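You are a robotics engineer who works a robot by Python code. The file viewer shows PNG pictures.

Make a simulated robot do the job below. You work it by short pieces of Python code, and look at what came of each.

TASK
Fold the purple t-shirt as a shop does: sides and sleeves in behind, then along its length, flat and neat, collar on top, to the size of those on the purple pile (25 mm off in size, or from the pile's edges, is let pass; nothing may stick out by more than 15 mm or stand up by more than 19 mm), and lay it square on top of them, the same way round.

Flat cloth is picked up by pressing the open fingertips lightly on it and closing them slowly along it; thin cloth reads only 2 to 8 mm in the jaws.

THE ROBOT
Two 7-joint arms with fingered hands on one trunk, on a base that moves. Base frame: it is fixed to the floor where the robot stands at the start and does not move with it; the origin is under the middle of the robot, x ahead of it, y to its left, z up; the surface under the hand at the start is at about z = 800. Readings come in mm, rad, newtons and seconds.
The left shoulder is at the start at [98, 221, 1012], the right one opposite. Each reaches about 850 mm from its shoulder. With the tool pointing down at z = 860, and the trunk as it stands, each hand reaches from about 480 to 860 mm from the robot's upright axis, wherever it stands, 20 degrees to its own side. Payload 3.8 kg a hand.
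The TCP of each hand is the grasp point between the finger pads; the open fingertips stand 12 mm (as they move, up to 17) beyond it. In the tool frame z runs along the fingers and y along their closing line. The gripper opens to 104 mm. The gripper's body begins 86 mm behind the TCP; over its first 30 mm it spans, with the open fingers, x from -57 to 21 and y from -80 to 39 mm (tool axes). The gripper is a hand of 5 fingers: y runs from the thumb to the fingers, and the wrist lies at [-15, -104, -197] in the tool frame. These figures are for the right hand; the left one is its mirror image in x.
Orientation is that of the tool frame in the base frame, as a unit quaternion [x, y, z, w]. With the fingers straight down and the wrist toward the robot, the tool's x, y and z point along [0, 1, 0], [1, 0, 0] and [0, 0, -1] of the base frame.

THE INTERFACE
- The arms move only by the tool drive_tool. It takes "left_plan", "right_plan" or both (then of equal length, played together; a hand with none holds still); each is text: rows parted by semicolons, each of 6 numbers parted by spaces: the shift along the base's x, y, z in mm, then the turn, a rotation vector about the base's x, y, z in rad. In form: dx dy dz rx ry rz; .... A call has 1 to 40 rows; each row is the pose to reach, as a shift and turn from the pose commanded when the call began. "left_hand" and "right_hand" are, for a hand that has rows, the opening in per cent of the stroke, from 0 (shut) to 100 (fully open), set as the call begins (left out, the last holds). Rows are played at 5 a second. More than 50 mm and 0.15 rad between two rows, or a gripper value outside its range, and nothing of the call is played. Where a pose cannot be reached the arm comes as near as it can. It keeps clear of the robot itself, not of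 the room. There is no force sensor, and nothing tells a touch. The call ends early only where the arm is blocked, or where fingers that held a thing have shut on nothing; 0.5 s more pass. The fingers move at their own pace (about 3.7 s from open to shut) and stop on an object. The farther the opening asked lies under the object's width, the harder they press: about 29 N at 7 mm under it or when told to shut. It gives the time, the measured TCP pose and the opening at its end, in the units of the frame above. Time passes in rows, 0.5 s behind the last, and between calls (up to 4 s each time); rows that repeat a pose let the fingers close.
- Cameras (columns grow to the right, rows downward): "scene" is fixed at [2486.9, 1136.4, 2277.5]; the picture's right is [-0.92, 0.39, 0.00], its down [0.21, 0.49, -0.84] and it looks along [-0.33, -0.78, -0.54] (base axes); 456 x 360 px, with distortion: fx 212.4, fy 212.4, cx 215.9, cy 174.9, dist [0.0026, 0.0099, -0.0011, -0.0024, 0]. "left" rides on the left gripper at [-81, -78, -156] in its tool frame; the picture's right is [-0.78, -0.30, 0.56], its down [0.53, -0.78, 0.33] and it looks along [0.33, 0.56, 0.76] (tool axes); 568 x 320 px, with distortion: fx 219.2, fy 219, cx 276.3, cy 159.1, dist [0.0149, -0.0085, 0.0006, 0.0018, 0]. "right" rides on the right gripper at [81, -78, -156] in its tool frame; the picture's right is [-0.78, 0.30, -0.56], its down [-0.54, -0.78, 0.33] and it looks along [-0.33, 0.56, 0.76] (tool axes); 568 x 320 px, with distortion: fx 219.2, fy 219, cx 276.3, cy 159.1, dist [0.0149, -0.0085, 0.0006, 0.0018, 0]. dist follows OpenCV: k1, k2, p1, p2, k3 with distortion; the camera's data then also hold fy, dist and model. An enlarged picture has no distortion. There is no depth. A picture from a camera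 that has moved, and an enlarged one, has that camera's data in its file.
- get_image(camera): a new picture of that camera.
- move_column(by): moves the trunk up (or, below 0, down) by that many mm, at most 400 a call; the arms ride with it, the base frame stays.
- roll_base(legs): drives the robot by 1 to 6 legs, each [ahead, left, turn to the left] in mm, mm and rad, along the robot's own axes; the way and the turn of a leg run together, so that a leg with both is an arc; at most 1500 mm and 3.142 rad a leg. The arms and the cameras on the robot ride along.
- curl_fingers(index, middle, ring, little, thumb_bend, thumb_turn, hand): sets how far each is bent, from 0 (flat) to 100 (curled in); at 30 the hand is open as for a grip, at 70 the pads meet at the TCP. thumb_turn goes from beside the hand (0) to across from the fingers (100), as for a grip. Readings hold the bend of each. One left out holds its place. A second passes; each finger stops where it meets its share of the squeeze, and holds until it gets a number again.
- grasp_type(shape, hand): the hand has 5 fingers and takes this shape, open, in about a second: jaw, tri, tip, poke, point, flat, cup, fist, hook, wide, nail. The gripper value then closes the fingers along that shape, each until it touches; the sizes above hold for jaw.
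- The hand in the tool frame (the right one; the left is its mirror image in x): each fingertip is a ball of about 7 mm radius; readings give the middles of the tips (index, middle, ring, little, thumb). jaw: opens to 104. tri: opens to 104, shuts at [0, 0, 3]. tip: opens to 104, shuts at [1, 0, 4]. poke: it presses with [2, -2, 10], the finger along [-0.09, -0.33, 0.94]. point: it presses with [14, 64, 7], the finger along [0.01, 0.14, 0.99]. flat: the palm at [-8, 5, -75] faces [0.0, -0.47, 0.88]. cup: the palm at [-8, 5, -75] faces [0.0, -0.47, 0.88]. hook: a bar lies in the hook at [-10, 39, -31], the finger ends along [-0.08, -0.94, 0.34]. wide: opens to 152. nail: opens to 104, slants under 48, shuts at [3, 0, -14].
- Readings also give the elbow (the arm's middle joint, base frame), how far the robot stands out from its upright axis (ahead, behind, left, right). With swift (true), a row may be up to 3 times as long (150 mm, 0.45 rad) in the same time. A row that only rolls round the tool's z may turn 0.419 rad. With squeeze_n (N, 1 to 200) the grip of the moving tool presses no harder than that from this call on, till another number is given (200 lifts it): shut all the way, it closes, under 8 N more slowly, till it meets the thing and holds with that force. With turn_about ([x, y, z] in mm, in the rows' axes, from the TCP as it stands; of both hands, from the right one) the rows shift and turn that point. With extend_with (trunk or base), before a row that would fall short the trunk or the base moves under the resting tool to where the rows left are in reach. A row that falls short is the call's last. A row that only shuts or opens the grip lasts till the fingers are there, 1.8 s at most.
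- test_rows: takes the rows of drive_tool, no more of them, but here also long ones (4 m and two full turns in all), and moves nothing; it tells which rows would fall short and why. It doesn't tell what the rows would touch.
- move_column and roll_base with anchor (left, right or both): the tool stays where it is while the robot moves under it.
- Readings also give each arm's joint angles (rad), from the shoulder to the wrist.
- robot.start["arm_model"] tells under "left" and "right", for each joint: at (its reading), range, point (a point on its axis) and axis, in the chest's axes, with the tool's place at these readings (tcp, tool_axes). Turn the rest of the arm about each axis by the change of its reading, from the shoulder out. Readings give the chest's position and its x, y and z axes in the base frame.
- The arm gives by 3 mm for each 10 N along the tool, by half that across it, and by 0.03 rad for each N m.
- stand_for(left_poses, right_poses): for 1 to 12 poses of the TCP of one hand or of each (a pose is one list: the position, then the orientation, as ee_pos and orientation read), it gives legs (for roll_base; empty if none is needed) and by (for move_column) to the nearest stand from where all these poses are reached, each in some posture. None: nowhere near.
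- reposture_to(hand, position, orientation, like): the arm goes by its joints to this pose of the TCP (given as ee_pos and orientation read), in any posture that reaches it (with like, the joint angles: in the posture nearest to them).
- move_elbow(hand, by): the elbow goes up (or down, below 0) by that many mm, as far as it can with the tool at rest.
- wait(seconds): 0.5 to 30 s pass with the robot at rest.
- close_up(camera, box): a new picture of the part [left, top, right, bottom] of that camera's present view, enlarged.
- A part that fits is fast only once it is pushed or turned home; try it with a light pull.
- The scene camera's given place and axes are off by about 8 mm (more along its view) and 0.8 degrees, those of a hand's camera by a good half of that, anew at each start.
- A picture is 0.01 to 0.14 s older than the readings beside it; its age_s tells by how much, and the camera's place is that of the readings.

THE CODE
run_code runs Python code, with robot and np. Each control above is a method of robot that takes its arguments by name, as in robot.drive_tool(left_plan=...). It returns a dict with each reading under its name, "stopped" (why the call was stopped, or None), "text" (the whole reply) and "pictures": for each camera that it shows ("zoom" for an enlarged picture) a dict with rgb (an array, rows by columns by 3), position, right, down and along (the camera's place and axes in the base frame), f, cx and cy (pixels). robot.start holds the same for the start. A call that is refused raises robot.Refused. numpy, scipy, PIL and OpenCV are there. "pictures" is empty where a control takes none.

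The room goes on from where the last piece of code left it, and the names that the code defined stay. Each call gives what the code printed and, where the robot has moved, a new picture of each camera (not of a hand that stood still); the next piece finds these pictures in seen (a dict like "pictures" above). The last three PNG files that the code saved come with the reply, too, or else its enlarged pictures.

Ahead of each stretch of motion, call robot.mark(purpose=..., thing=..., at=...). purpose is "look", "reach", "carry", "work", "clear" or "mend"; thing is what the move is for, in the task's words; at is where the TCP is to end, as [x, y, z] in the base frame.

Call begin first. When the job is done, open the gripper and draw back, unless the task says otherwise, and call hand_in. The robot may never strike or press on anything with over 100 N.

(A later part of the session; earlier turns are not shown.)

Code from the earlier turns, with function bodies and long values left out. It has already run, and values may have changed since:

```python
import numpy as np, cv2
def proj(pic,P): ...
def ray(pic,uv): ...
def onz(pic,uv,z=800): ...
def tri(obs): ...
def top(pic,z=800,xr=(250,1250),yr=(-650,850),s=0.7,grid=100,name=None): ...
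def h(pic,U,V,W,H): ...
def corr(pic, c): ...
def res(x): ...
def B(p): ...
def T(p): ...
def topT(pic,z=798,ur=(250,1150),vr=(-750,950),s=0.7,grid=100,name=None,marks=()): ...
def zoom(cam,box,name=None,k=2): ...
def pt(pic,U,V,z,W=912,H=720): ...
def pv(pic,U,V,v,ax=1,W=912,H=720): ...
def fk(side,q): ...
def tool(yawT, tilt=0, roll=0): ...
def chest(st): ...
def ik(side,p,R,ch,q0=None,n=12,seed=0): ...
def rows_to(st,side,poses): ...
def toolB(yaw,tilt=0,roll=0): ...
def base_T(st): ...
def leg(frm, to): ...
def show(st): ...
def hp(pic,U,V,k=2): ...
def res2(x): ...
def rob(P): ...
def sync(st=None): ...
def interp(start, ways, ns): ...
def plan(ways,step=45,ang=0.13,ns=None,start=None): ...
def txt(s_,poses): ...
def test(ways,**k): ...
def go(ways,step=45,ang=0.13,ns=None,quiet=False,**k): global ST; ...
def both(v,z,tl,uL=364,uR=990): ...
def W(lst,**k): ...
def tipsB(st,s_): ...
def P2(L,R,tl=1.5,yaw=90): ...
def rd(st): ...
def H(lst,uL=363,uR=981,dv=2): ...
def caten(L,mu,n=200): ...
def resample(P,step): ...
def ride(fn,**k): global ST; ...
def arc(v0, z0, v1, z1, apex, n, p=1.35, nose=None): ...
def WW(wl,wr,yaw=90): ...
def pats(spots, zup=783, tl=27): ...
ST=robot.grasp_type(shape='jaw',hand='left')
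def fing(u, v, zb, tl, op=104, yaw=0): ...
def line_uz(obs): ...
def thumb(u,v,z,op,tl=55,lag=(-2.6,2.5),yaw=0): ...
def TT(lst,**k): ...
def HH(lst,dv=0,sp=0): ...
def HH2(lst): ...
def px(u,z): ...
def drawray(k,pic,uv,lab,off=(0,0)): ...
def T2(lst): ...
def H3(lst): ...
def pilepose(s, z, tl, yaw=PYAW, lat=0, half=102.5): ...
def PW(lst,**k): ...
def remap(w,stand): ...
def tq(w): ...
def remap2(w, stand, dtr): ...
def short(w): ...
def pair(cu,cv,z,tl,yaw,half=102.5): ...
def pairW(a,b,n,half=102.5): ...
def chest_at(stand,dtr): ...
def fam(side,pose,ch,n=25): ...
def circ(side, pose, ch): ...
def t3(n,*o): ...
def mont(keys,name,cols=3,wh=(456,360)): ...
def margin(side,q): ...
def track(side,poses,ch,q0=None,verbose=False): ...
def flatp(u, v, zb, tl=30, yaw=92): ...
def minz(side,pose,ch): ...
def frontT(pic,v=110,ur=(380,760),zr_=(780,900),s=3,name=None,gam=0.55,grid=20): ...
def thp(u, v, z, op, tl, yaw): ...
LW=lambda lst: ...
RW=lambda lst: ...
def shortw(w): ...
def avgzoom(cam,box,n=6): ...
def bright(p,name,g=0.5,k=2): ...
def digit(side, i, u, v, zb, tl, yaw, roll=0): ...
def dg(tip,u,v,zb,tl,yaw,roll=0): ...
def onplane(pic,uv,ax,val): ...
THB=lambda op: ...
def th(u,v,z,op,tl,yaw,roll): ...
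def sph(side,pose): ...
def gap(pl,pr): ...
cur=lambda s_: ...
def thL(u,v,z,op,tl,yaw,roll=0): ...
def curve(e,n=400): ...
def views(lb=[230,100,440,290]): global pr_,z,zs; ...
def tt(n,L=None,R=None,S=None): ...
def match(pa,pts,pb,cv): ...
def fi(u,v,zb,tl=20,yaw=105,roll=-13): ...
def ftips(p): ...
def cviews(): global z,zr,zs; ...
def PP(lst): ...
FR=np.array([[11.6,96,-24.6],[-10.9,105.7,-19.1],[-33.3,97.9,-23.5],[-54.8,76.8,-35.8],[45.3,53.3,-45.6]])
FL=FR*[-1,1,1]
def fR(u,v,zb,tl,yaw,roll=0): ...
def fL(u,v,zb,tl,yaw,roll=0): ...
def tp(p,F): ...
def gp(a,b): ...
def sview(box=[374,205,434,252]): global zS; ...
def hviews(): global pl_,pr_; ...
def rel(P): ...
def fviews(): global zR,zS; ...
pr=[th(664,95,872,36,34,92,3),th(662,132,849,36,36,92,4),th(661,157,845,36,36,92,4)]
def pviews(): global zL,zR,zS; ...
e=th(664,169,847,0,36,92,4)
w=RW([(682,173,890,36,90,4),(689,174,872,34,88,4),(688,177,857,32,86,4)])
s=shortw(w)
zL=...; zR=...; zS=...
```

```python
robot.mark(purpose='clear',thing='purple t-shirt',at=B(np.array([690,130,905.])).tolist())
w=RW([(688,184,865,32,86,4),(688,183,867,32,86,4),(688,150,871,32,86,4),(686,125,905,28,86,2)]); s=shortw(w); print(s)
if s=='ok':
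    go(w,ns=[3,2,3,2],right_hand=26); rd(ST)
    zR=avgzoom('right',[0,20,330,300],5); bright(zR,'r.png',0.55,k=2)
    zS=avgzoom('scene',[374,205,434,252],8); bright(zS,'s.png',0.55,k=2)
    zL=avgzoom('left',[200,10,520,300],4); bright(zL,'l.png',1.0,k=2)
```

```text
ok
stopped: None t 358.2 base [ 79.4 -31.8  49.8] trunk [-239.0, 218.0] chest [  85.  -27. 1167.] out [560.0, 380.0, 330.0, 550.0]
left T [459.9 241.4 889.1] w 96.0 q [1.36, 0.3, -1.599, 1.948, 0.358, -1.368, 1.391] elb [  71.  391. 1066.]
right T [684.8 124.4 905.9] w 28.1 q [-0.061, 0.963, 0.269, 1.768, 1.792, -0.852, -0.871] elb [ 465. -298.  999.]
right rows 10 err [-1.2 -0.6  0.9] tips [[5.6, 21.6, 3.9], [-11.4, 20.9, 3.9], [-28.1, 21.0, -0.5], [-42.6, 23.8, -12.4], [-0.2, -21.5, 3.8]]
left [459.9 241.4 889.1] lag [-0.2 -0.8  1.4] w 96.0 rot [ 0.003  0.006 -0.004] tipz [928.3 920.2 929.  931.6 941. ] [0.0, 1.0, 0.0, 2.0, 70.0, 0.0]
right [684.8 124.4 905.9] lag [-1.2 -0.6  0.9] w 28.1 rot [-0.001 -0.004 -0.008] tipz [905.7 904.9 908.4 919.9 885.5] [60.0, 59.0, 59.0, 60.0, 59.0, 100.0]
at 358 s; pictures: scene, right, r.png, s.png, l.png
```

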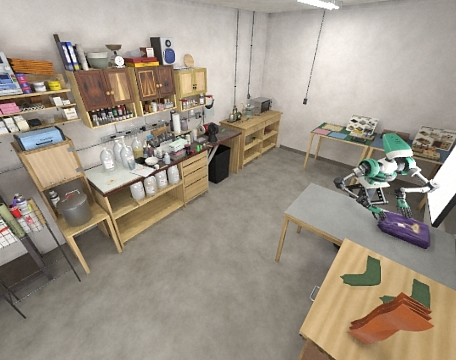

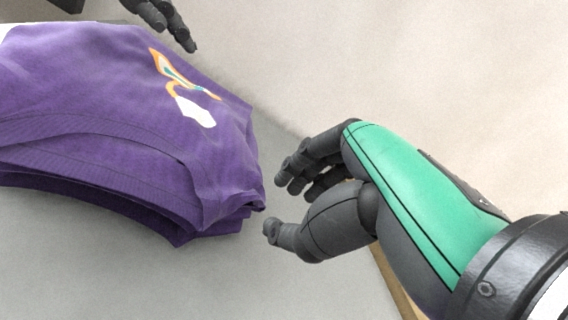

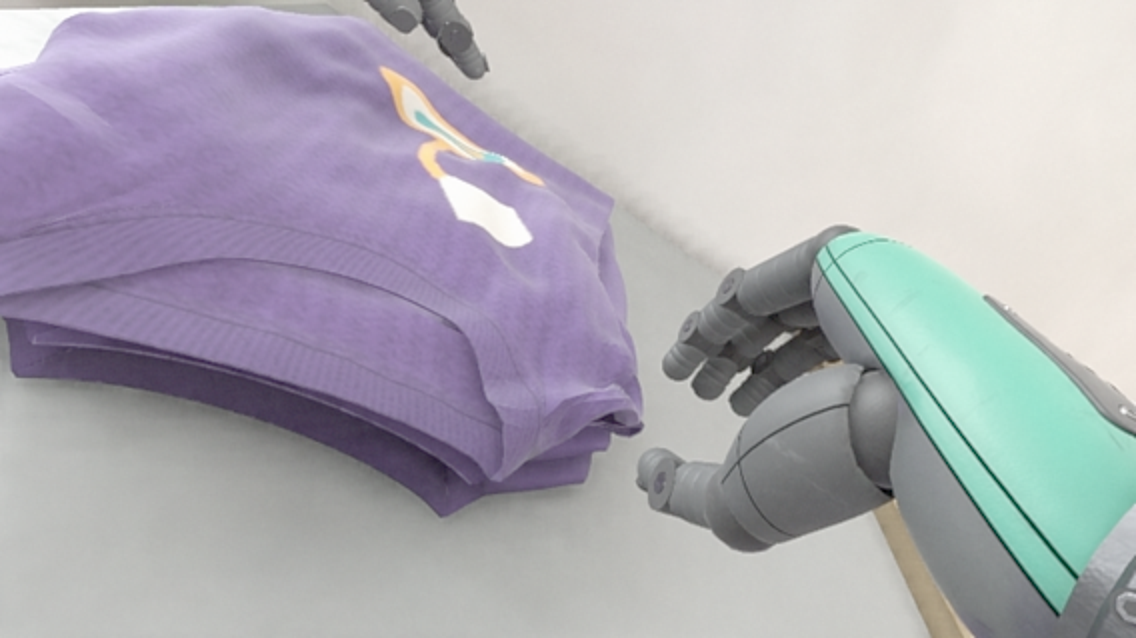

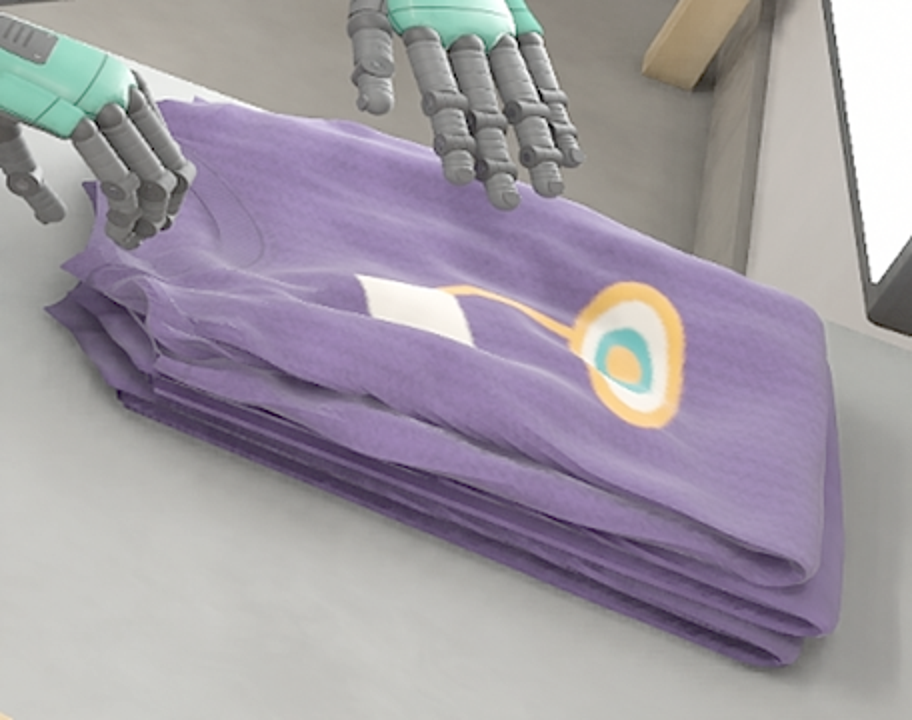

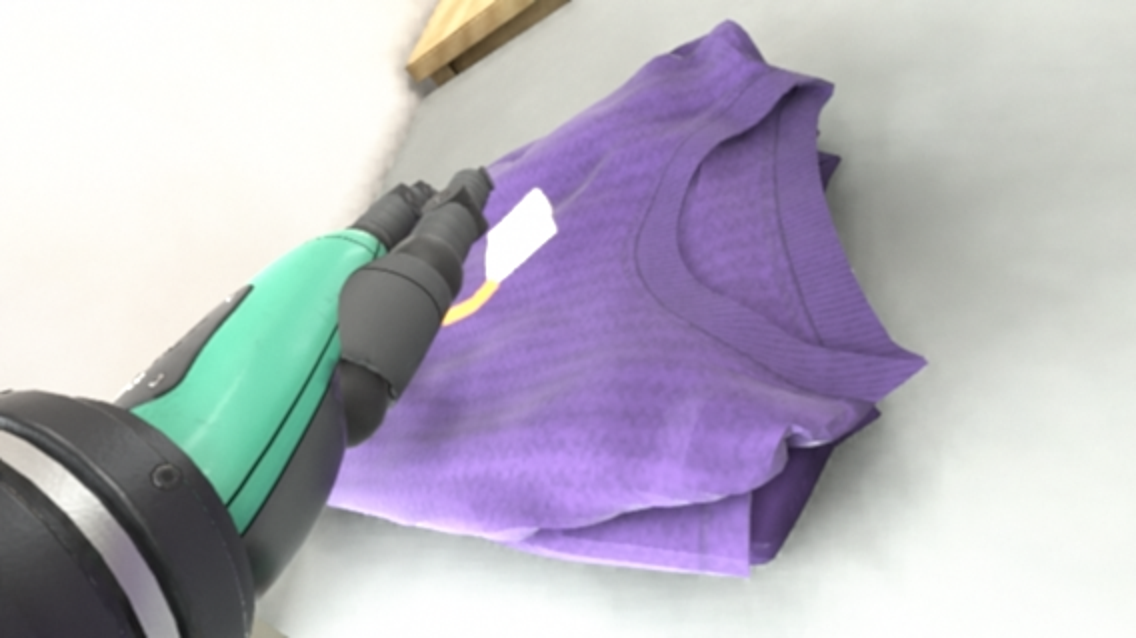

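```python
print(T(zL['position']).round(0),T(zR['position']).round(0))
for n,a,zz_ in [('hem corner',(748,577),843),('hem',(640,564),845),('hem',(520,547),847),('chest',(440,530),860),('chest',(330,505),860),('chest',(560,530),860),('chest',(650,510),860),('chest',(745,492),855),('chest',(785,462),855),('low pile corner',(772,561),805),('ctip',(927,362),840),('low ctip',(879,413),803)]:
    P=onplane(zL,hp(0,*a),2,zz_); print(n,P.round(0),rel(P))
t3('far ctip',(zL,(833,85)),(zR,(498,483)))
t3('far ctip RS',(zS,(62,265)),(zR,(498,483)))
t3('far apex',(zL,(727,20)),(zS,(147,283)))
t3('low far tip',(zL,(841,156)),(zR,(443,516)))
t3('low near tip',(zL,(879,413)),(zR,(14,376)))
t3('near ctip',(zL,(927,362)),(zR,(-15,300)))
t3('d string',(zL,(487,280)),(zR,(440,180)))
t3('d nearcollar',(zL,(557,232)),(zR,(458,218)))
t3('d farcollar',(zL,(538,188)),(zR,(532,242)))
```

```text
[ 398.  114. 1027.] [ 593.  -11. 1005.]
hem corner [421. 161. 843.] (6, -279)
hem [418. 196. 845.] (41, -279)
hem [415. 247. 847.] (92, -278)
chest [414. 283. 860.] (128, -277)
chest [415. 376. 860.] (221, -269)
chest [423. 221. 860.] (66, -273)
chest [434. 187. 860.] (31, -264)
chest [445. 159. 855.] (2, -256)
chest [455. 148. 855.] (-10, -247)
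low pile corner [433. 163. 805.] (7, -267)
ctip [495. 111. 840.] (-50, -210)
low ctip [493. 126. 803.] (-34, -210)
far ctip [646. 124. 836.] [4.7 4.7]
far ctip RS [644. 121. 834.] [1. 1.]
far apex [684. 161. 874.] [3.4 3.4]
low far tip [638. 126. 799.] [4.2 4.2]
low near tip [494. 124. 796.] [3.9 3.9]
near ctip [494. 110. 841.] [1. 1.]
d string [554. 297. 855.] [8. 8.]
d nearcollar [575. 252. 860.] [4.5 4.5]
d farcollar [617. 273. 861.] [5.6 5.6]
at 358 s; pictures: none, as the robot has not moved
```

```python
robot.mark(purpose='mend',thing='purple t-shirt, near hem corner',at=B(np.array([335,140,800.])).tolist())
pl=[fL(470,260,915,15,32),fL(410,195,885,16,32),fL(396,180,852,16,32)]
pr=[fR(684,215,945,26,88),fR(684,232,895,26,89),fR(684,236,880,26,90)]
for a,b in zip(pl,pr): print(np.round(a),tp(a,FL),gp(a,b))
print(track('left',PP(pl+[fL(450,198,835,16,32)]),chest(ST))[0],track('right',PP(pr+[fR(682,236,840,26,90)]),chest(ST))[0])
w={**LW(pl),**RW(pr)}; print(shortw(w))
```

```text
[393. 199. 876.  15.  32.   0.] [[473, 235, 925], [470, 260, 922], [451, 274, 924], [419, 280, 931], [451, 182, 934]] [202.  18.  18.]
[334. 135. 845.  16.  32.   0.] [[413, 170, 895], [410, 195, 892], [391, 209, 894], [359, 215, 900], [391, 117, 903]] [232.   9.  18.]
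[320. 120. 812.  16.  32.   0.] [[399, 155, 862], [396, 180, 859], [377, 194, 861], [345, 200, 867], [377, 102, 870]] [244.   9.  18.]
[(0, 0.32, [54, 391, 1047]), (0, 0.21, [63, 367, 1012]), (0, 0.24, [61, 356, 996]), (0, 0.4, [74, 352, 1001])] [(0, 0.71, [463, -300, 999]), (0, 0.84, [459, -276, 975]), (0, 0.89, [459, -267, 968]), (0, 0.98, [449, -256, 953])]
left hand would fall short: row 3 (row 3: the arm would meet the robot's body; short by 39.0 mm and 0.0 rad; the last pose is in reach with the trunk moved by 50.0 mm; wi
at 358 s; pictures: scene
```

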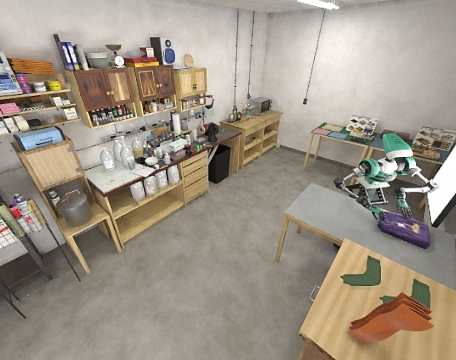

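```python
for tl,yaw in [(16,10),(16,18),(10,20),(5,25),(16,45),(16,60),(10,50),(18,70)]:
    a=np.radians(yaw)
    q=[fL(470,260,915,tl,(30+yaw)/2),fL(415,195,885,tl,yaw),fL(410,190,850,tl,yaw),fL(450,198,835,tl,yaw)]
    print(tl,yaw,shortw(LW(q))[:110],track('left',PP(q),chest(ST))[0][2])
```

```text
16 10 ok (0, 0.15, [-36, 407, 1030])
16 18 ok (0, 0.18, [0, 394, 1018])
10 20 ok (0, 0.17, [17, 394, 1025])
5 25 ok (0, 0.2, [44, 386, 1028])
16 45 left hand would fall short: row 2, 3 (row 2: the arm would meet the robot's body; short by 12.0 mm and 0.017 r (0, 0.14, [160, 320, 1074])
16 60 left hand would fall short: row 2, 3 (row 2: the arm would meet the robot's body; short by 10.0 mm and 0.035 r (0, 0.07, [201, 267, 1099])
10 50 left hand would fall short: row 2, 3 (row 2: the arm would meet the robot's body; short by 12.0 mm and 0.017 r (0, 0.15, [169, 315, 1086])
18 70 ok (4, 0.0, [205, 244, 1079])
at 358 s; pictures: scene
```

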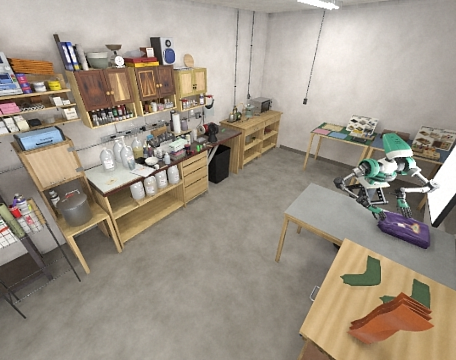

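```python
pl=[fL(475,260,915,14,25),fL(418,205,885,14,20),fL(402,192,850,14,20)]
pr=[fR(684,215,945,26,88),fR(684,232,895,26,89),fR(684,236,880,26,90)]
w={**LW(pl),**RW(pr)}; s=shortw(w); print(s)
if s=='ok':
    ride(robot.grasp_type,shape='flat',hand='right')
    go(w,ns=[3,3,2]); rd(ST); print(T(tipsB(ST,'left')).round(0))
    zL=avgzoom('left',[200,0,480,200],5); bright(zL,'l.png',1.0,k=2)
    zR=avgzoom('right',[0,0,330,220],5); bright(zR,'r.png',0.55,k=2)
    zS=avgzoom('scene',[370,195,430,245],8); bright(zS,'s.png',0.55,k=2)
```

```text
ok
stopped: None t 359.1 base [ 79.4 -31.9  49.8] trunk [-239.0, 218.0] chest [  85.  -27. 1167.] out [600.0, 380.0, 330.0, 550.0]
left T [460.1 241.4 889.2] w 96.0 q [1.36, 0.3, -1.599, 1.948, 0.358, -1.368, 1.391] elb [  72.  390. 1066.]
right T [685.  123.9 905.7] w 0.0 q [-0.063, 0.962, 0.272, 1.768, 1.794, -0.855, -0.873] elb [ 465. -299.  999.]
[]
stopped: None t 361.3 base [ 79.4 -31.9  49.8] trunk [-239.0, 218.0] chest [  85.  -27. 1167.] out [610.0, 380.0, 400.0, 520.0]
left T [313.1 147.3 814.2] w 96.0 q [1.19, 0.48, -1.934, 2.361, -0.054, -1.452, 1.548] elb [   7.  395. 1021.]
right T [671.6 149.8 824.5] w 0.0 q [0.052, 0.86, 0.056, 1.641, 1.73, -0.812, -1.037] elb [ 459. -271.  971.]
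left rows 8 err [-0.5 -0.9  1.3] tips [[-11.3, 96.3, -24.1], [9.9, 101.9, -14.2], [32.4, 99.1, -23.8], [53.6, 72.2, -33.1], [-41.0, 57.2, -47.0]]
right rows 8 err [-1.5  0.4  1. ] tips [[11.1, 93.1, -20.5], [-10.6, 106.1, -19.6], [-31.7, 98.3, -23.7], [-55.0, 76.0, -36.2], [42.0, 55.8, -46.7]]
left [313.1 147.3 814.2] lag [-0.5 -0.9  1.3] w 96.0 rot [ 0.002  0.005 -0.004] tipz [853.5 845.3 854.  856.7 866.3] [0.0, 1.0, 0.0, 3.0, 70.0, 0.0]
right [671.6 149.8 824.5] lag [-1.5  0.4  1. ] w 0.0 rot [-0.005 -0.005 -0.009] tipz [876.3 881.2 881.7 883.4 883.6] [1.0, 0.0, 0.0, 0.0, 32.0, 1.0]
[[400. 166. 860.]
 [400. 189. 852.]
 [387. 208. 861.]
 [354. 219. 864.]
 [369. 124. 873.]]
at 361 s; pictures: scene, right, left, l.png, r.png, s.png
```

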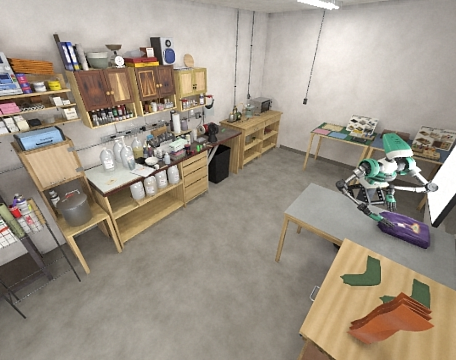

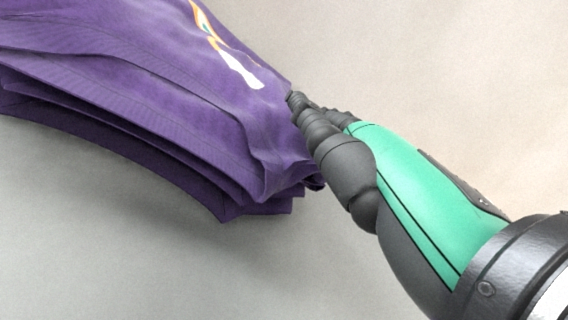

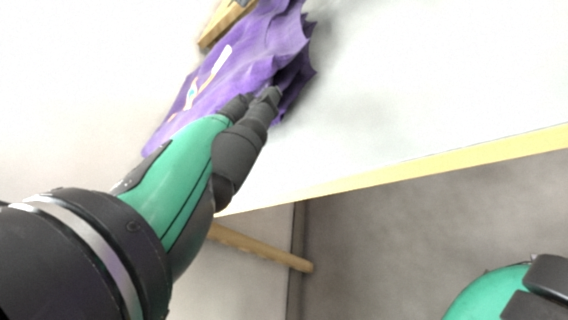

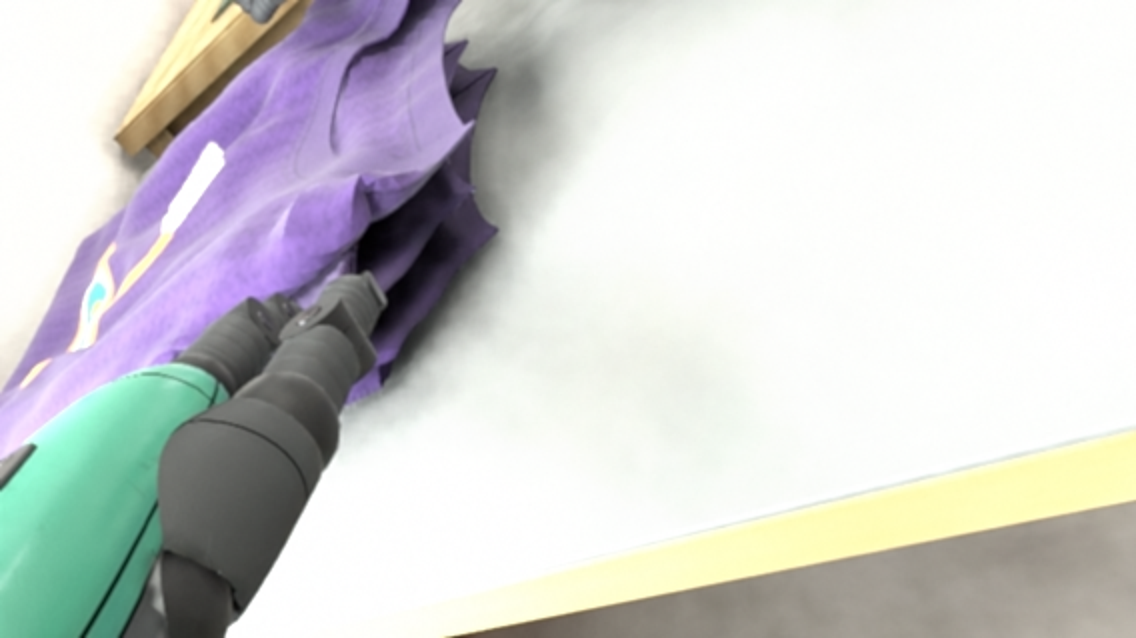

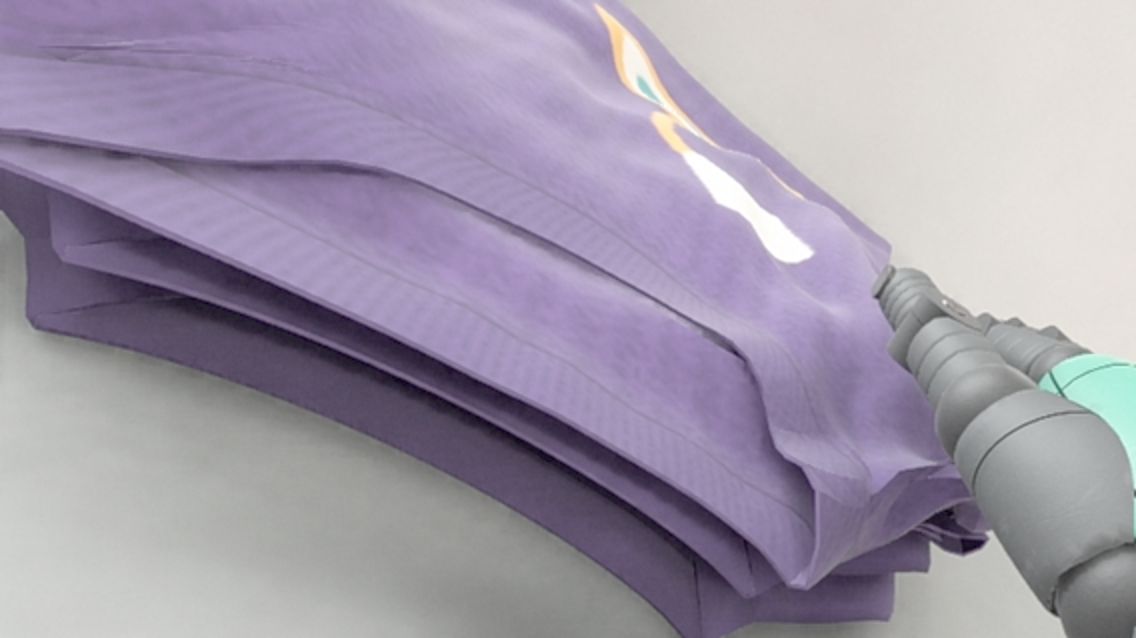

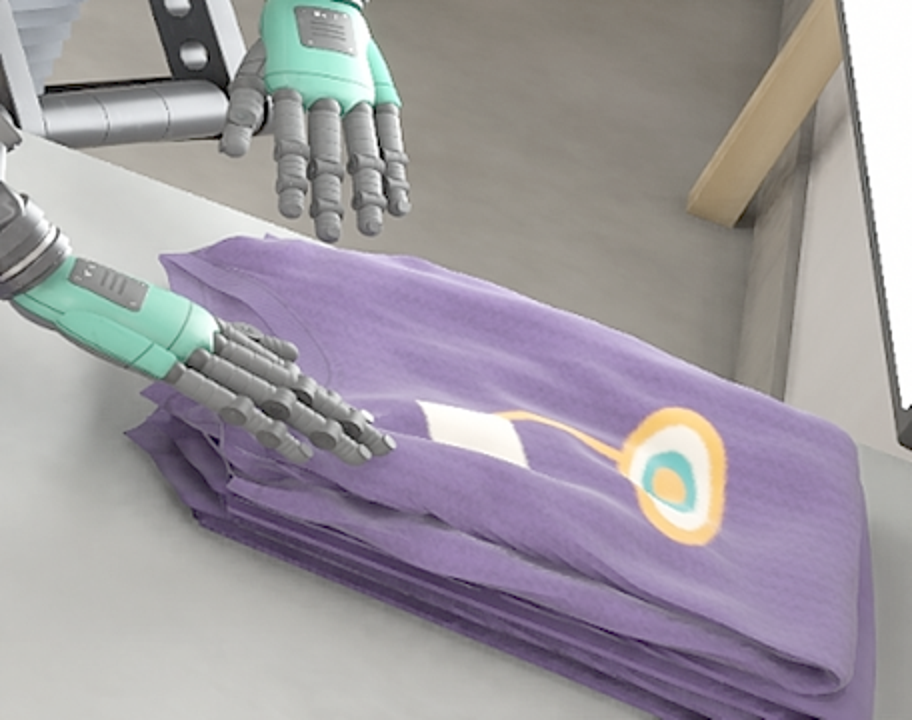

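```python
pl=[fL(424,191,851,14,20,8),fL(435,191,848,14,20,10),fL(436,191,836,14,20,10),fL(453,191,835,14,20,10)]
pr=[fR(683,236,858,26,90),fR(680,236,842,26,90),fR(679,236,840,26,90),fR(679,236,840,26,90)]
w={**LW(pl),**RW(pr)}; s=shortw(w); print(s)
if s=='ok':
    go(w,ns=[3,3,2,4]); rd(ST); print(T(tipsB(ST,'left')).round(0))
    zL=avgzoom('left',[200,0,400,160],5); bright(zL,'l.png',1.0,k=2)
    zR=avgzoom('right',[0,0,330,220],5); bright(zR,'r.png',0.55,k=2)
    zS=avgzoom('scene',[370,200,410,238],8); bright(zS,'s.png',0.55,k=2)
```

```text
ok
stopped: None t 365.0 base [ 79.4 -31.9  49.8] trunk [-239.0, 218.0] chest [  84.  -27. 1166.] out [610.0, 380.0, 340.0, 520.0]
left T [363.6 149.8 800.5] w 0.0 q [1.178, 0.248, -1.899, 2.128, -0.012, -1.58, 1.466] elb [  66.  363. 1009.]
right T [666.7 149.2 784.3] w 96.0 q [0.056, 0.785, 0.03, 1.564, 1.737, -0.803, -1.152] elb [ 447. -261.  954.]
left rows 12 err [-0.3 -0.8  4.2] tips [[-10.8, 96.4, -25.2], [10.1, 106.4, -19.6], [32.4, 99.1, -23.8], [54.1, 72.6, -31.3], [-41.0, 57.2, -47.0]]
right rows 12 err [-1.4 -0.2  0.8] tips [[12.0, 95.4, -25.1], [-10.5, 105.7, -19.6], [-31.7, 98.3, -23.7], [-55.0, 76.0, -36.2], [40.2, 56.1, -46.7]]
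left [363.6 149.8 800.5] lag [-0.3 -0.8  4.2] w 0.0 rot [ 0.007 -0.012 -0.004] tipz [840.2 841.  846.9 851.  845.8] [0.0, 0.0, 0.0, 4.0, 70.0, 0.0]
right [666.7 149.2 784.3] lag [-1.4 -0.2  0.8] w 96.0 rot [-0.001 -0.004 -0.009] tipz [841.6 841.2 841.8 843.3 843.7] [0.0, 0.0, 0.0, 0.0, 70.0, 0.0]
[[451. 165. 847.]
 [453. 189. 848.]
 [437. 206. 854.]
 [404. 215. 858.]
 [423. 119. 853.]]
at 365 s; pictures: scene, right, left, l.png, r.png, s.png
```

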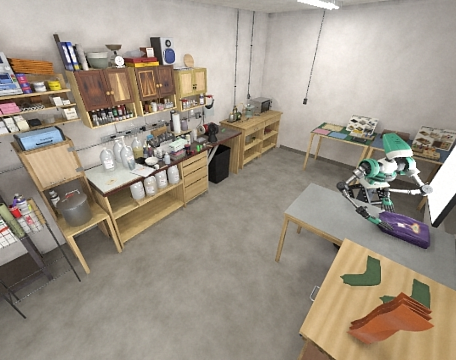

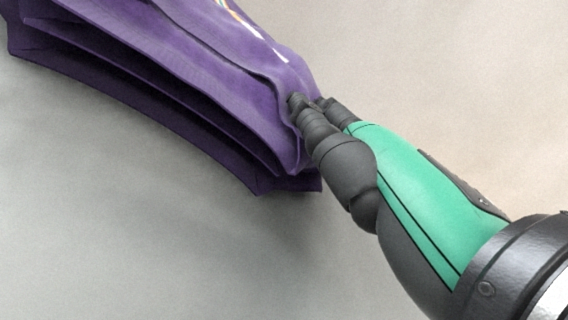

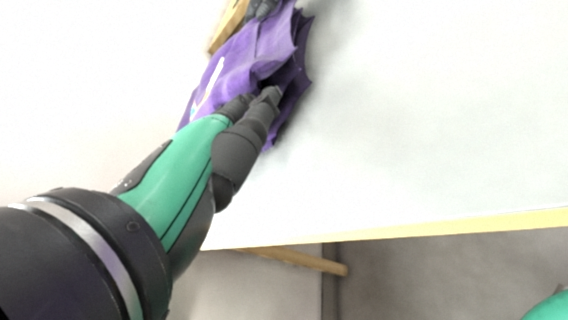

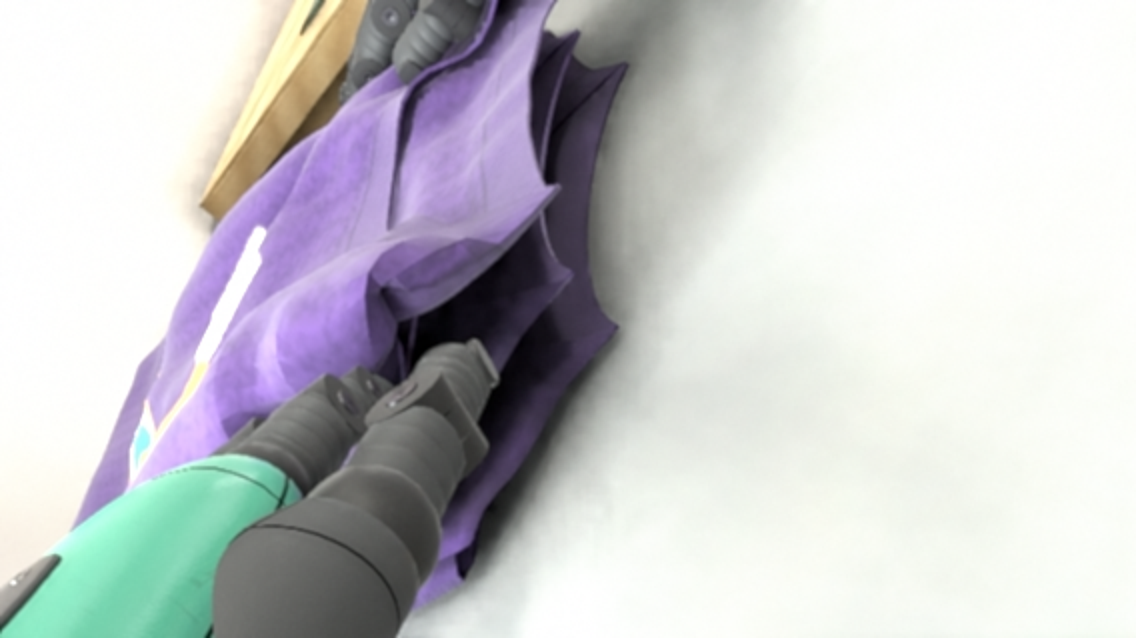

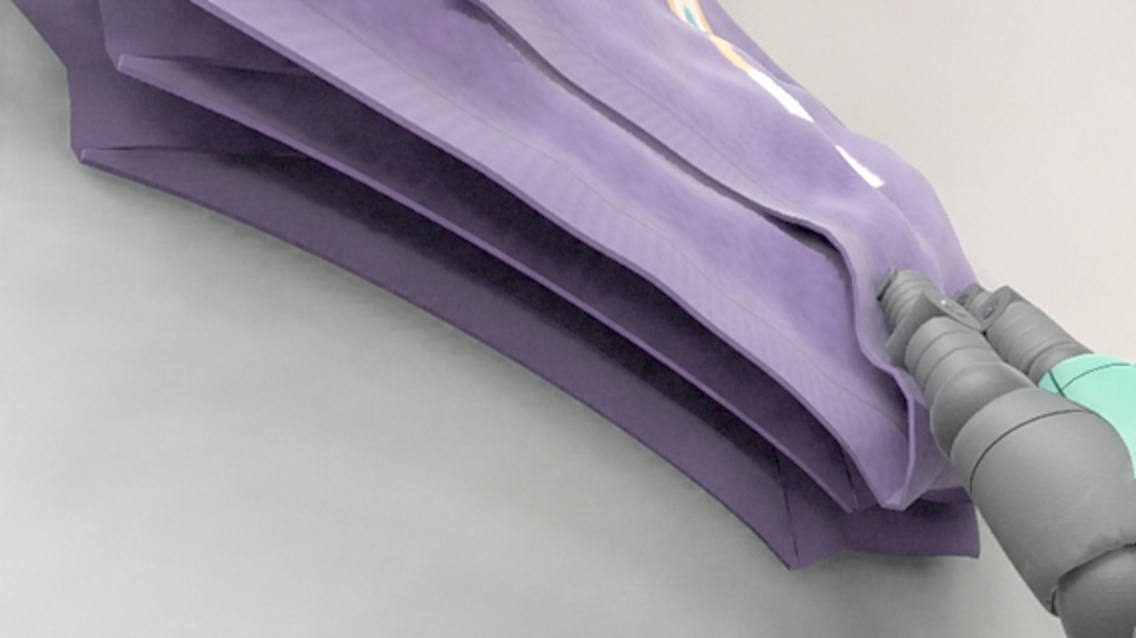

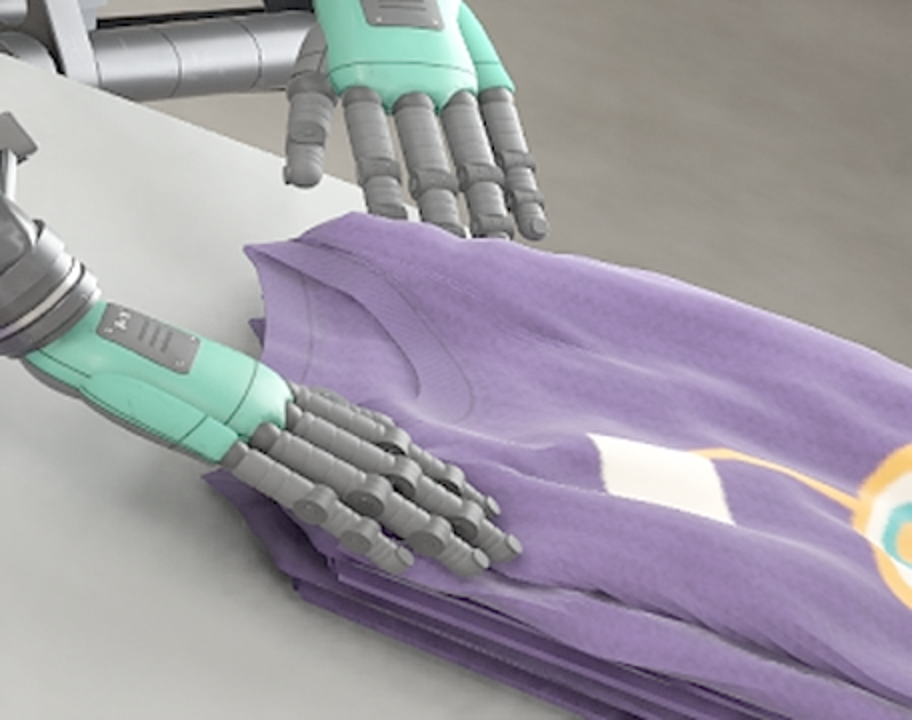

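```python
pl=[fL(453,191,848,14,20,10),fL(436,193,862,14,20,8),fL(440,290,915,14,28,0)]
w=LW(pl); s=shortw(w); print(s)
if s=='ok':
    go(w,ns=[2,2,4]); rd(ST)
    zL=avgzoom('left',[220,20,480,220],5); bright(zL,'l.png',1.1,k=2)
    zS=avgzoom('scene',[370,200,410,238],8); bright(zS,'s.png',0.55,k=2)
```

```text
ok
stopped: None t 367.1 base [ 79.4 -31.9  49.8] trunk [-239.0, 218.0] chest [  85.  -27. 1167.] out [610.0, 380.0, 410.0, 520.0]
left T [358.1 234.1 879.6] w 96.0 q [1.302, 0.578, -1.67, 2.32, 0.241, -1.421, 1.442] elb [  -7.  416. 1060.]
right T [666.9 149.1 784. ] w 96.0 q [0.058, 0.782, 0.03, 1.56, 1.737, -0.803, -1.155] elb [ 447. -261.  955.]
left rows 8 err [-0.5 -0.3  1.7] tips [[-12.3, 95.3, -25.3], [10.3, 105.9, -19.5], [32.4, 99.1, -23.8], [54.3, 73.4, -33.1], [-41.0, 57.2, -47.0]]
left [358.1 234.1 879.6] lag [-0.5 -0.3  1.7] w 96.0 rot [ 0.003  0.007 -0.005] tipz [919.7 916.7 919.4 922.5 931.6] [0.0, 0.0, 0.0, 2.0, 70.0, 0.0]
right [666.9 149.1 784. ] lag [-1.2 -0.3  0.5] w 96.0 rot [-0.001 -0.004 -0.009] tipz [841.3 840.9 841.5 843.  843.4] [0.0, 0.0, 0.0, 0.0, 70.0, 0.0]
at 367 s; pictures: scene, left, l.png, s.png
```

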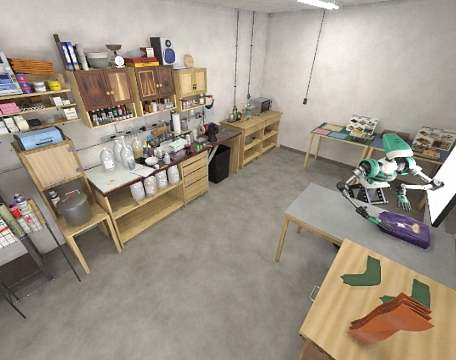

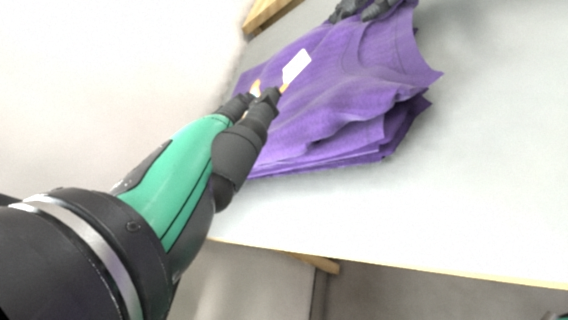

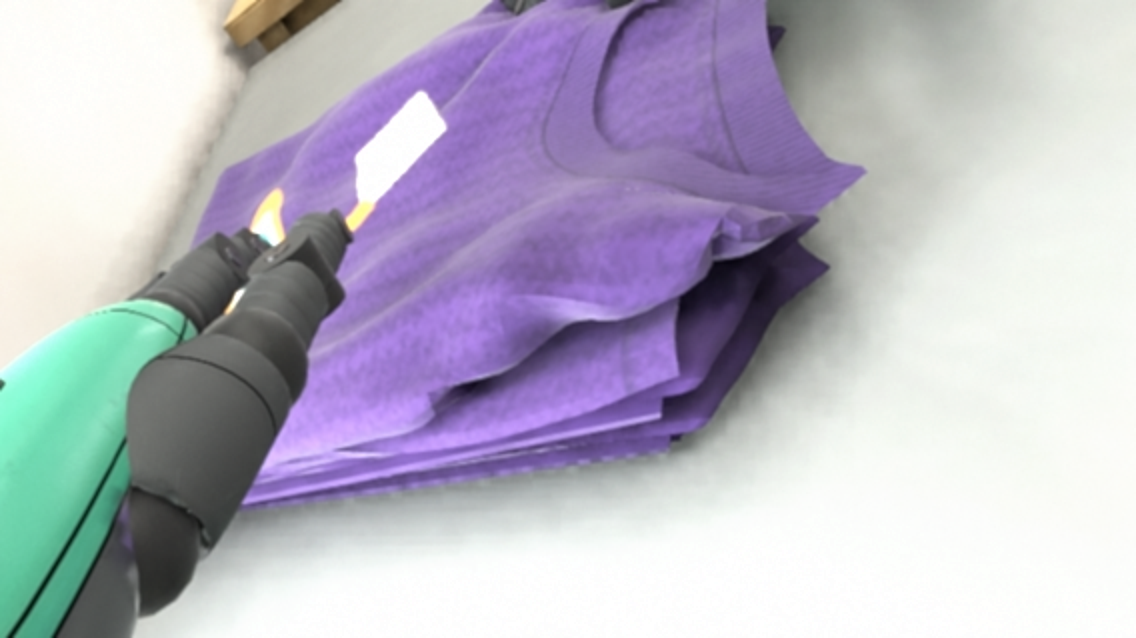

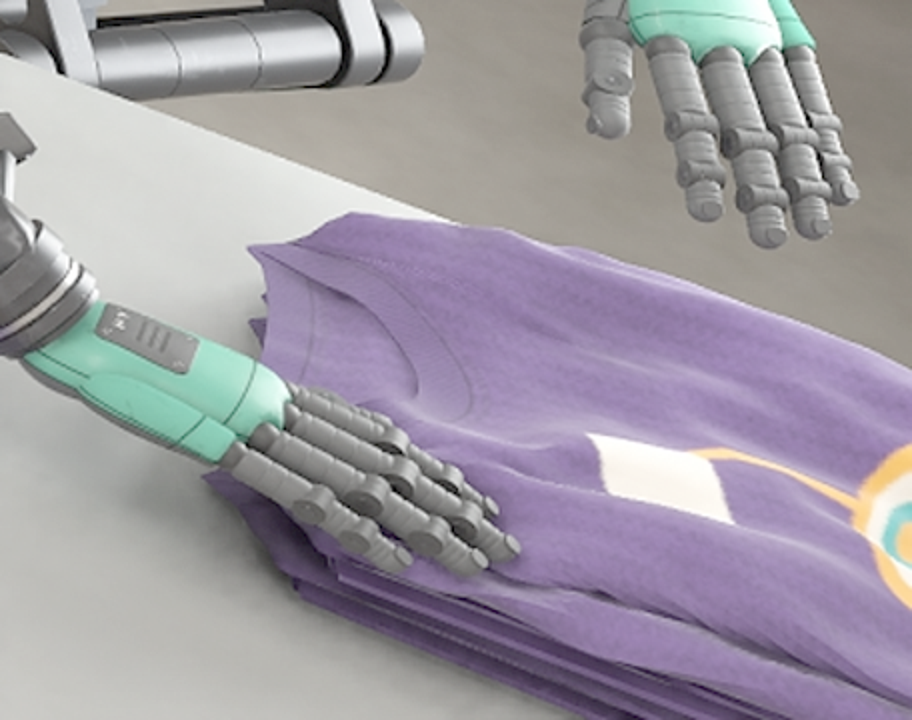

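```python
print(T(zL['position']).round(0))
for n,a,zz_ in [('hem corner',(678,378),843),('hem',(600,405),843),('hem',(520,425),843),('hem',(420,442),843),('hem',(330,458),843),('hem',(250,480),843),('chest',(260,468),852),('chest',(400,432),852),('chest',(500,368),852),('chest',(580,320),858),('chest',(680,295),855),('chest',(712,260),855),('pile corner',(660,417),824),('pile edge',(250,497),824),('low pile corner',(668,450),803),('low edge',(245,508),803),('ctip',(865,172),840),('pile ctip',(818,218),822),('low ctip',(829,267),803)]:
    P=onplane(zL,hp(0,*a),2,zz_); print(n,P.round(0),rel(P))
zE=avgzoom('scene',[400,160,456,215],8); bright(zE,'s.png',0.7,k=2)
```

```text
[ 291.  110. 1017.]
hem corner [426. 161. 843.] (5, -274)
hem [422. 183. 843.] (28, -277)
hem [420. 210. 843.] (54, -277)
hem [421. 249. 843.] (94, -273)
hem [421. 293. 843.] (138, -269)
hem [417. 339. 843.] (184, -269)
chest [416. 324. 852.] (168, -272)
chest [420. 252. 852.] (97, -273)
chest [438. 215. 852.] (58, -258)
chest [444. 185. 858.] (28, -254)
chest [447. 157. 855.] (0, -254)
chest [457. 148. 855.] (-10, -245)
pile corner [427. 172. 824.] (16, -272)
pile edge [421. 360. 824.] (205, -264)
low pile corner [428. 176. 803.] (20, -271)
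low edge [429. 389. 803.] (232, -254)
ctip [489. 111. 840.] (-49, -216)
pile ctip [495. 125. 822.] (-36, -208)
low ctip [491. 125. 803.] (-35, -213)
at 367 s; pictures: s.png
```

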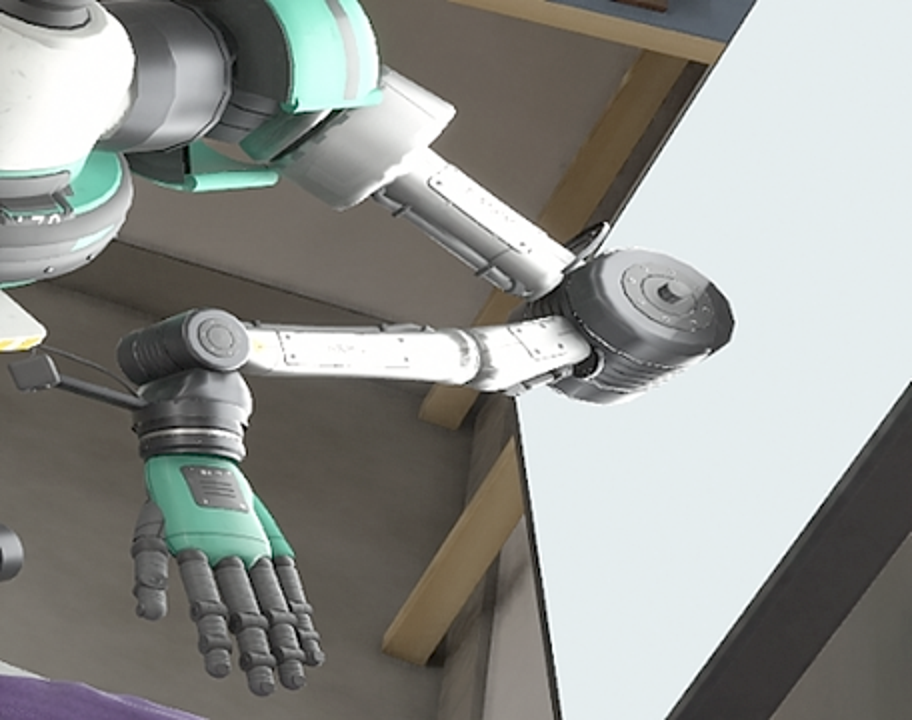

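```python
robot.mark(purpose='work',thing='purple t-shirt, press flat',at=B(np.array([420,240,790.])).tolist())
ride(robot.move_elbow,hand='left',by=-140)
def pat(f,u,v,zb,yaw,du=0,dv=0,tl=26,up=48):
    return [f(u-du,v-dv,zb+up,tl,yaw),f(u-du,v-dv,zb+24,tl,yaw),f(u,v,zb+8,tl,yaw),f(u,v,zb,tl,yaw),f(u,v,zb,tl,yaw),f(u,v,zb+up-8,tl,yaw)]
Ls=[pat(fL,476,305,846,44),pat(fL,464,380,845,52),pat(fL,456,450,844,55)]
Rs=[pat(fR,662,312,838,88,du=10),pat(fR,655,388,837,87,du=6),pat(fR,645,462,836,86)]
pl=[fL(455,297,905,22,36)]+sum(Ls,[]); pr=[fR(679,236,878,26,90)]+sum(Rs,[])
print([gp(a,b)[0] for a,b in zip(pl,pr)][::3])
print(shortw({**LW(pl),**RW(pr)}))
print(track('left',PP(pl[::3]),chest(ST))[0])
print(tp(Ls[0][3],FL),tp(Ls[2][3],FL),tp(Rs[0][3],FR),tp(Rs[2][3],FR))
```

```text
stopped: None t 368.8 base [ 79.4 -31.9  49.8] trunk [-239.0, 218.0] chest [  85.  -27. 1167.] out [610.0, 380.0, 390.0, 520.0]
left T [358.6 233.9 879.5] w 96.0 q [0.562, 0.443, -1.084, 2.321, -0.042, -1.48, 0.846] elb [-53. 310. 919.]
right T [666.9 149.2 784. ] w 96.0 q [0.056, 0.784, 0.03, 1.562, 1.737, -0.803, -1.154] elb [ 447. -261.  954.]
[]
[np.float64(217.0), np.float64(129.0), np.float64(129.0), np.float64(99.0), np.float64(99.0), np.float64(83.0), np.float64(83.0)]
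ok
[(0, 0.34, [-42, 287, 905]), (0, 0.63, [-17, 259, 894]), (0, 0.55, [-10, 262, 897]), (0, 0.63, [-16, 272, 900]), (0, 0.57, [-11, 276, 903]), (0, 0.71, [-24, 293, 911]), (0, 0.65, [-20, 299, 914])]
[[484, 281, 854], [476, 305, 853], [454, 315, 854], [422, 313, 855], [473, 224, 854]] [[468, 428, 852], [456, 450, 851], [433, 456, 852], [401, 448, 853], [468, 370, 852]] [[639, 302, 846], [662, 312, 845], [684, 302, 846], [705, 277, 847], [604, 255, 846]] [[622, 452, 844], [645, 462, 843], [667, 452, 844], [686, 426, 845], [585, 407, 844]]
at 369 s; pictures: scene
```

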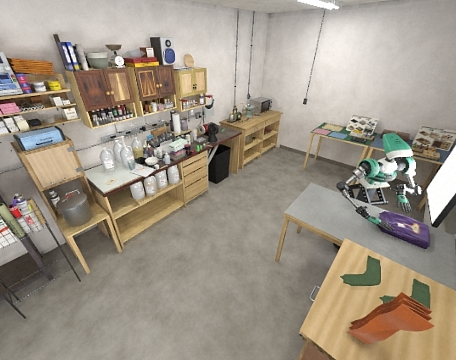

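```python
Ls=[pat(fL,478,305,846,44,du=8),pat(fL,464,380,845,52,du=3),pat(fL,456,450,844,55)]
pl=[fL(455,297,905,22,36)]+sum(Ls,[]); pr=[fR(679,236,878,26,90)]+sum(Rs,[])
w={**LW(pl[:6]),**RW(pr[:6])}; s=shortw(w); print(s)
if s=='ok':
    go(w,ns=[2,2,1,2,1,1]); rd(ST); sview()
```

```text
ok
stopped: None t 371.3 base [ 79.4 -31.9  49.8] trunk [-239.0, 218.0] chest [  84.  -27. 1167.] out [660.0, 380.0, 320.0, 480.0]
left T [422.7 236.2 792.9] w 96.0 q [0.487, 0.229, -1.269, 1.871, -0.614, -1.349, 1.246] elb [-17. 256. 893.]
right T [647.1 225.5 783.3] w 0.0 q [0.243, 0.728, -0.192, 1.545, 1.555, -0.67, -0.962] elb [ 461. -220.  945.]
left rows 9 err [-0.6 -0.8  3.4] tips [[-12.3, 95.3, -25.3], [10.6, 106.3, -19.9], [32.4, 99.1, -23.8], [55.1, 74.4, -34.1], [-40.4, 57.0, -47.6]]
right rows 9 err [-1.  -0.3  1.8] tips [[12.2, 96.7, -25.4], [-11.2, 107.4, -19.3], [-31.7, 98.3, -23.7], [-55.0, 76.0, -36.2], [40.7, 56.4, -47.0]]
left [422.7 236.2 792.9] lag [-0.6 -0.8  3.4] w 96.0 rot [ 0.003  0.    -0.002] tipz [850.5 850.6 850.9 849.4 853.6] [0.0, 0.0, 0.0, 1.0, 70.0, 0.0]
right [647.1 225.5 783.3] lag [-1.  -0.3  1.8] w 0.0 rot [ 0.007 -0.007 -0.005] tipz [842.  841.5 841.5 842.9 843.2] [0.0, 0.0, 0.0, 0.0, 32.0, 0.0]
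at 371 s; pictures: scene, right, left, s.png
```

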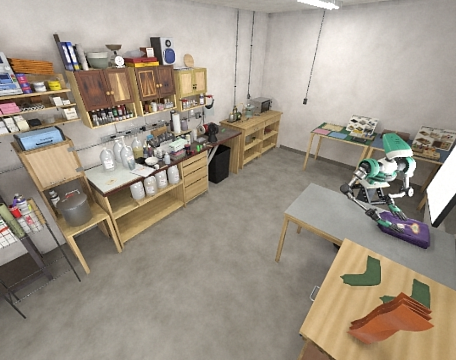

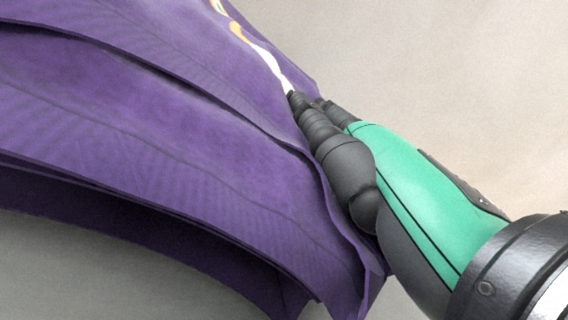

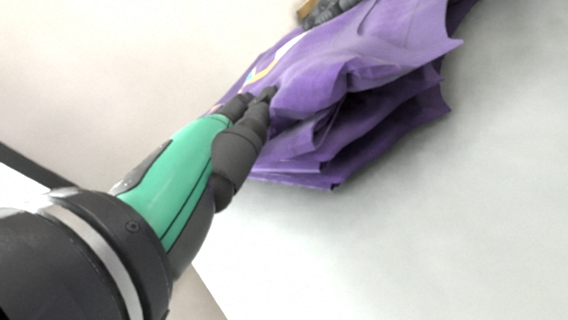

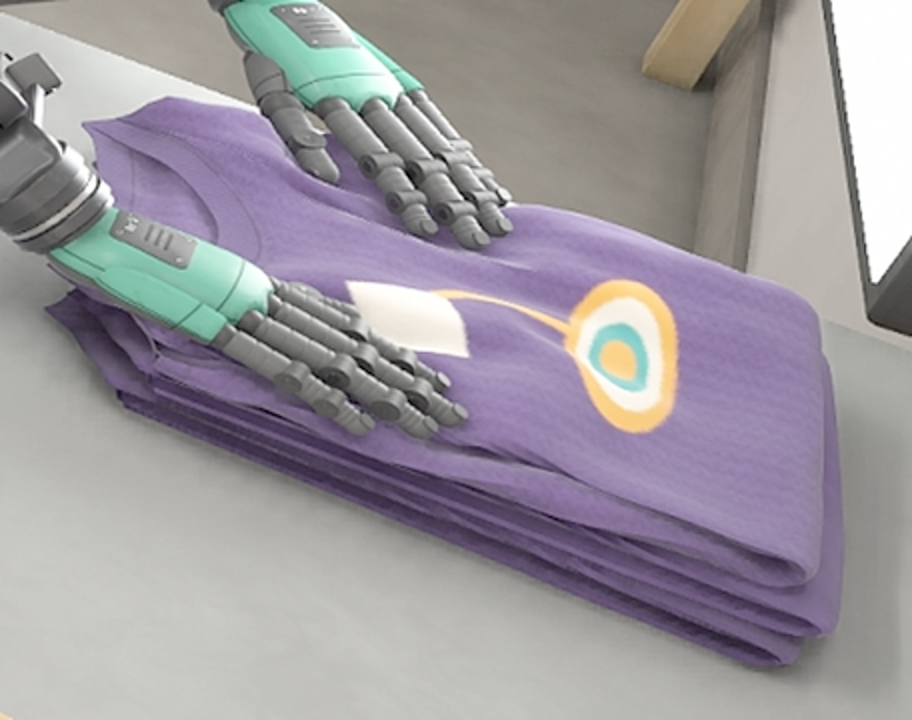

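```python
Ls=[pat(fL,464,384,845,52,du=3,dv=6),pat(fL,456,452,844,55,dv=8)]
Rs=[pat(fR,655,390,837,87,du=6,dv=6),pat(fR,645,464,836,86,dv=8)]
pl=[fL(478,305,886,26,44)]+sum(Ls,[]); pr=[fR(662,312,878,26,88)]+sum(Rs,[])
w={**LW(pl),**RW(pr)}; s=shortw(w); print(s)
if s=='ok':
    go(w,ns=[1,2,1,2,1,1,1,2,1,2,1,1,2]); rd(ST); sview(); hviews()
```

```text
ok
stopped: None t 375.9 base [ 79.4 -31.8  49.8] trunk [-239.0, 218.0] chest [  85.  -27. 1167.] out [760.0, 380.0, 350.0, 420.0]
left T [414.3 374.7 828.5] w 0.0 q [0.576, 0.318, -1.03, 1.855, -0.449, -1.353, 1.18] elb [-21. 295. 912.]
right T [627.8 378.4 819.8] w 96.0 q [0.668, 0.471, -0.464, 1.312, 1.14, -0.646, -0.593] elb [475. -94. 948.]
left rows 18 err [-1.  -0.1  1. ] tips [[-12.5, 95.9, -23.4], [9.6, 105.7, -19.2], [32.4, 99.1, -23.8], [55.6, 75.8, -36.3], [-41.2, 57.5, -46.6]]
right rows 18 err [-0.3  0.1  0.3] tips [[12.2, 96.0, -24.0], [-10.1, 106.0, -19.9], [-31.7, 98.3, -23.7], [-55.0, 76.0, -36.2], [40.7, 56.4, -47.0]]
left [414.3 374.7 828.5] lag [-1.  -0.1  1. ] w 0.0 rot [ 0.002  0.008 -0.004] tipz [884.2 884.9 886.3 887.6 888.2] [0.0, 0.0, 0.0, 0.0, 32.0, 0.0]
right [627.8 378.4 819.8] lag [-0.3  0.1  0.3] w 96.0 rot [-0.    -0.004 -0.012] tipz [876.4 877.2 877.3 878.9 879.6] [1.0, 0.0, 0.0, 0.0, 70.0, 0.0]
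at 376 s; pictures: scene, right, left, s.png, l.png, r.png
```

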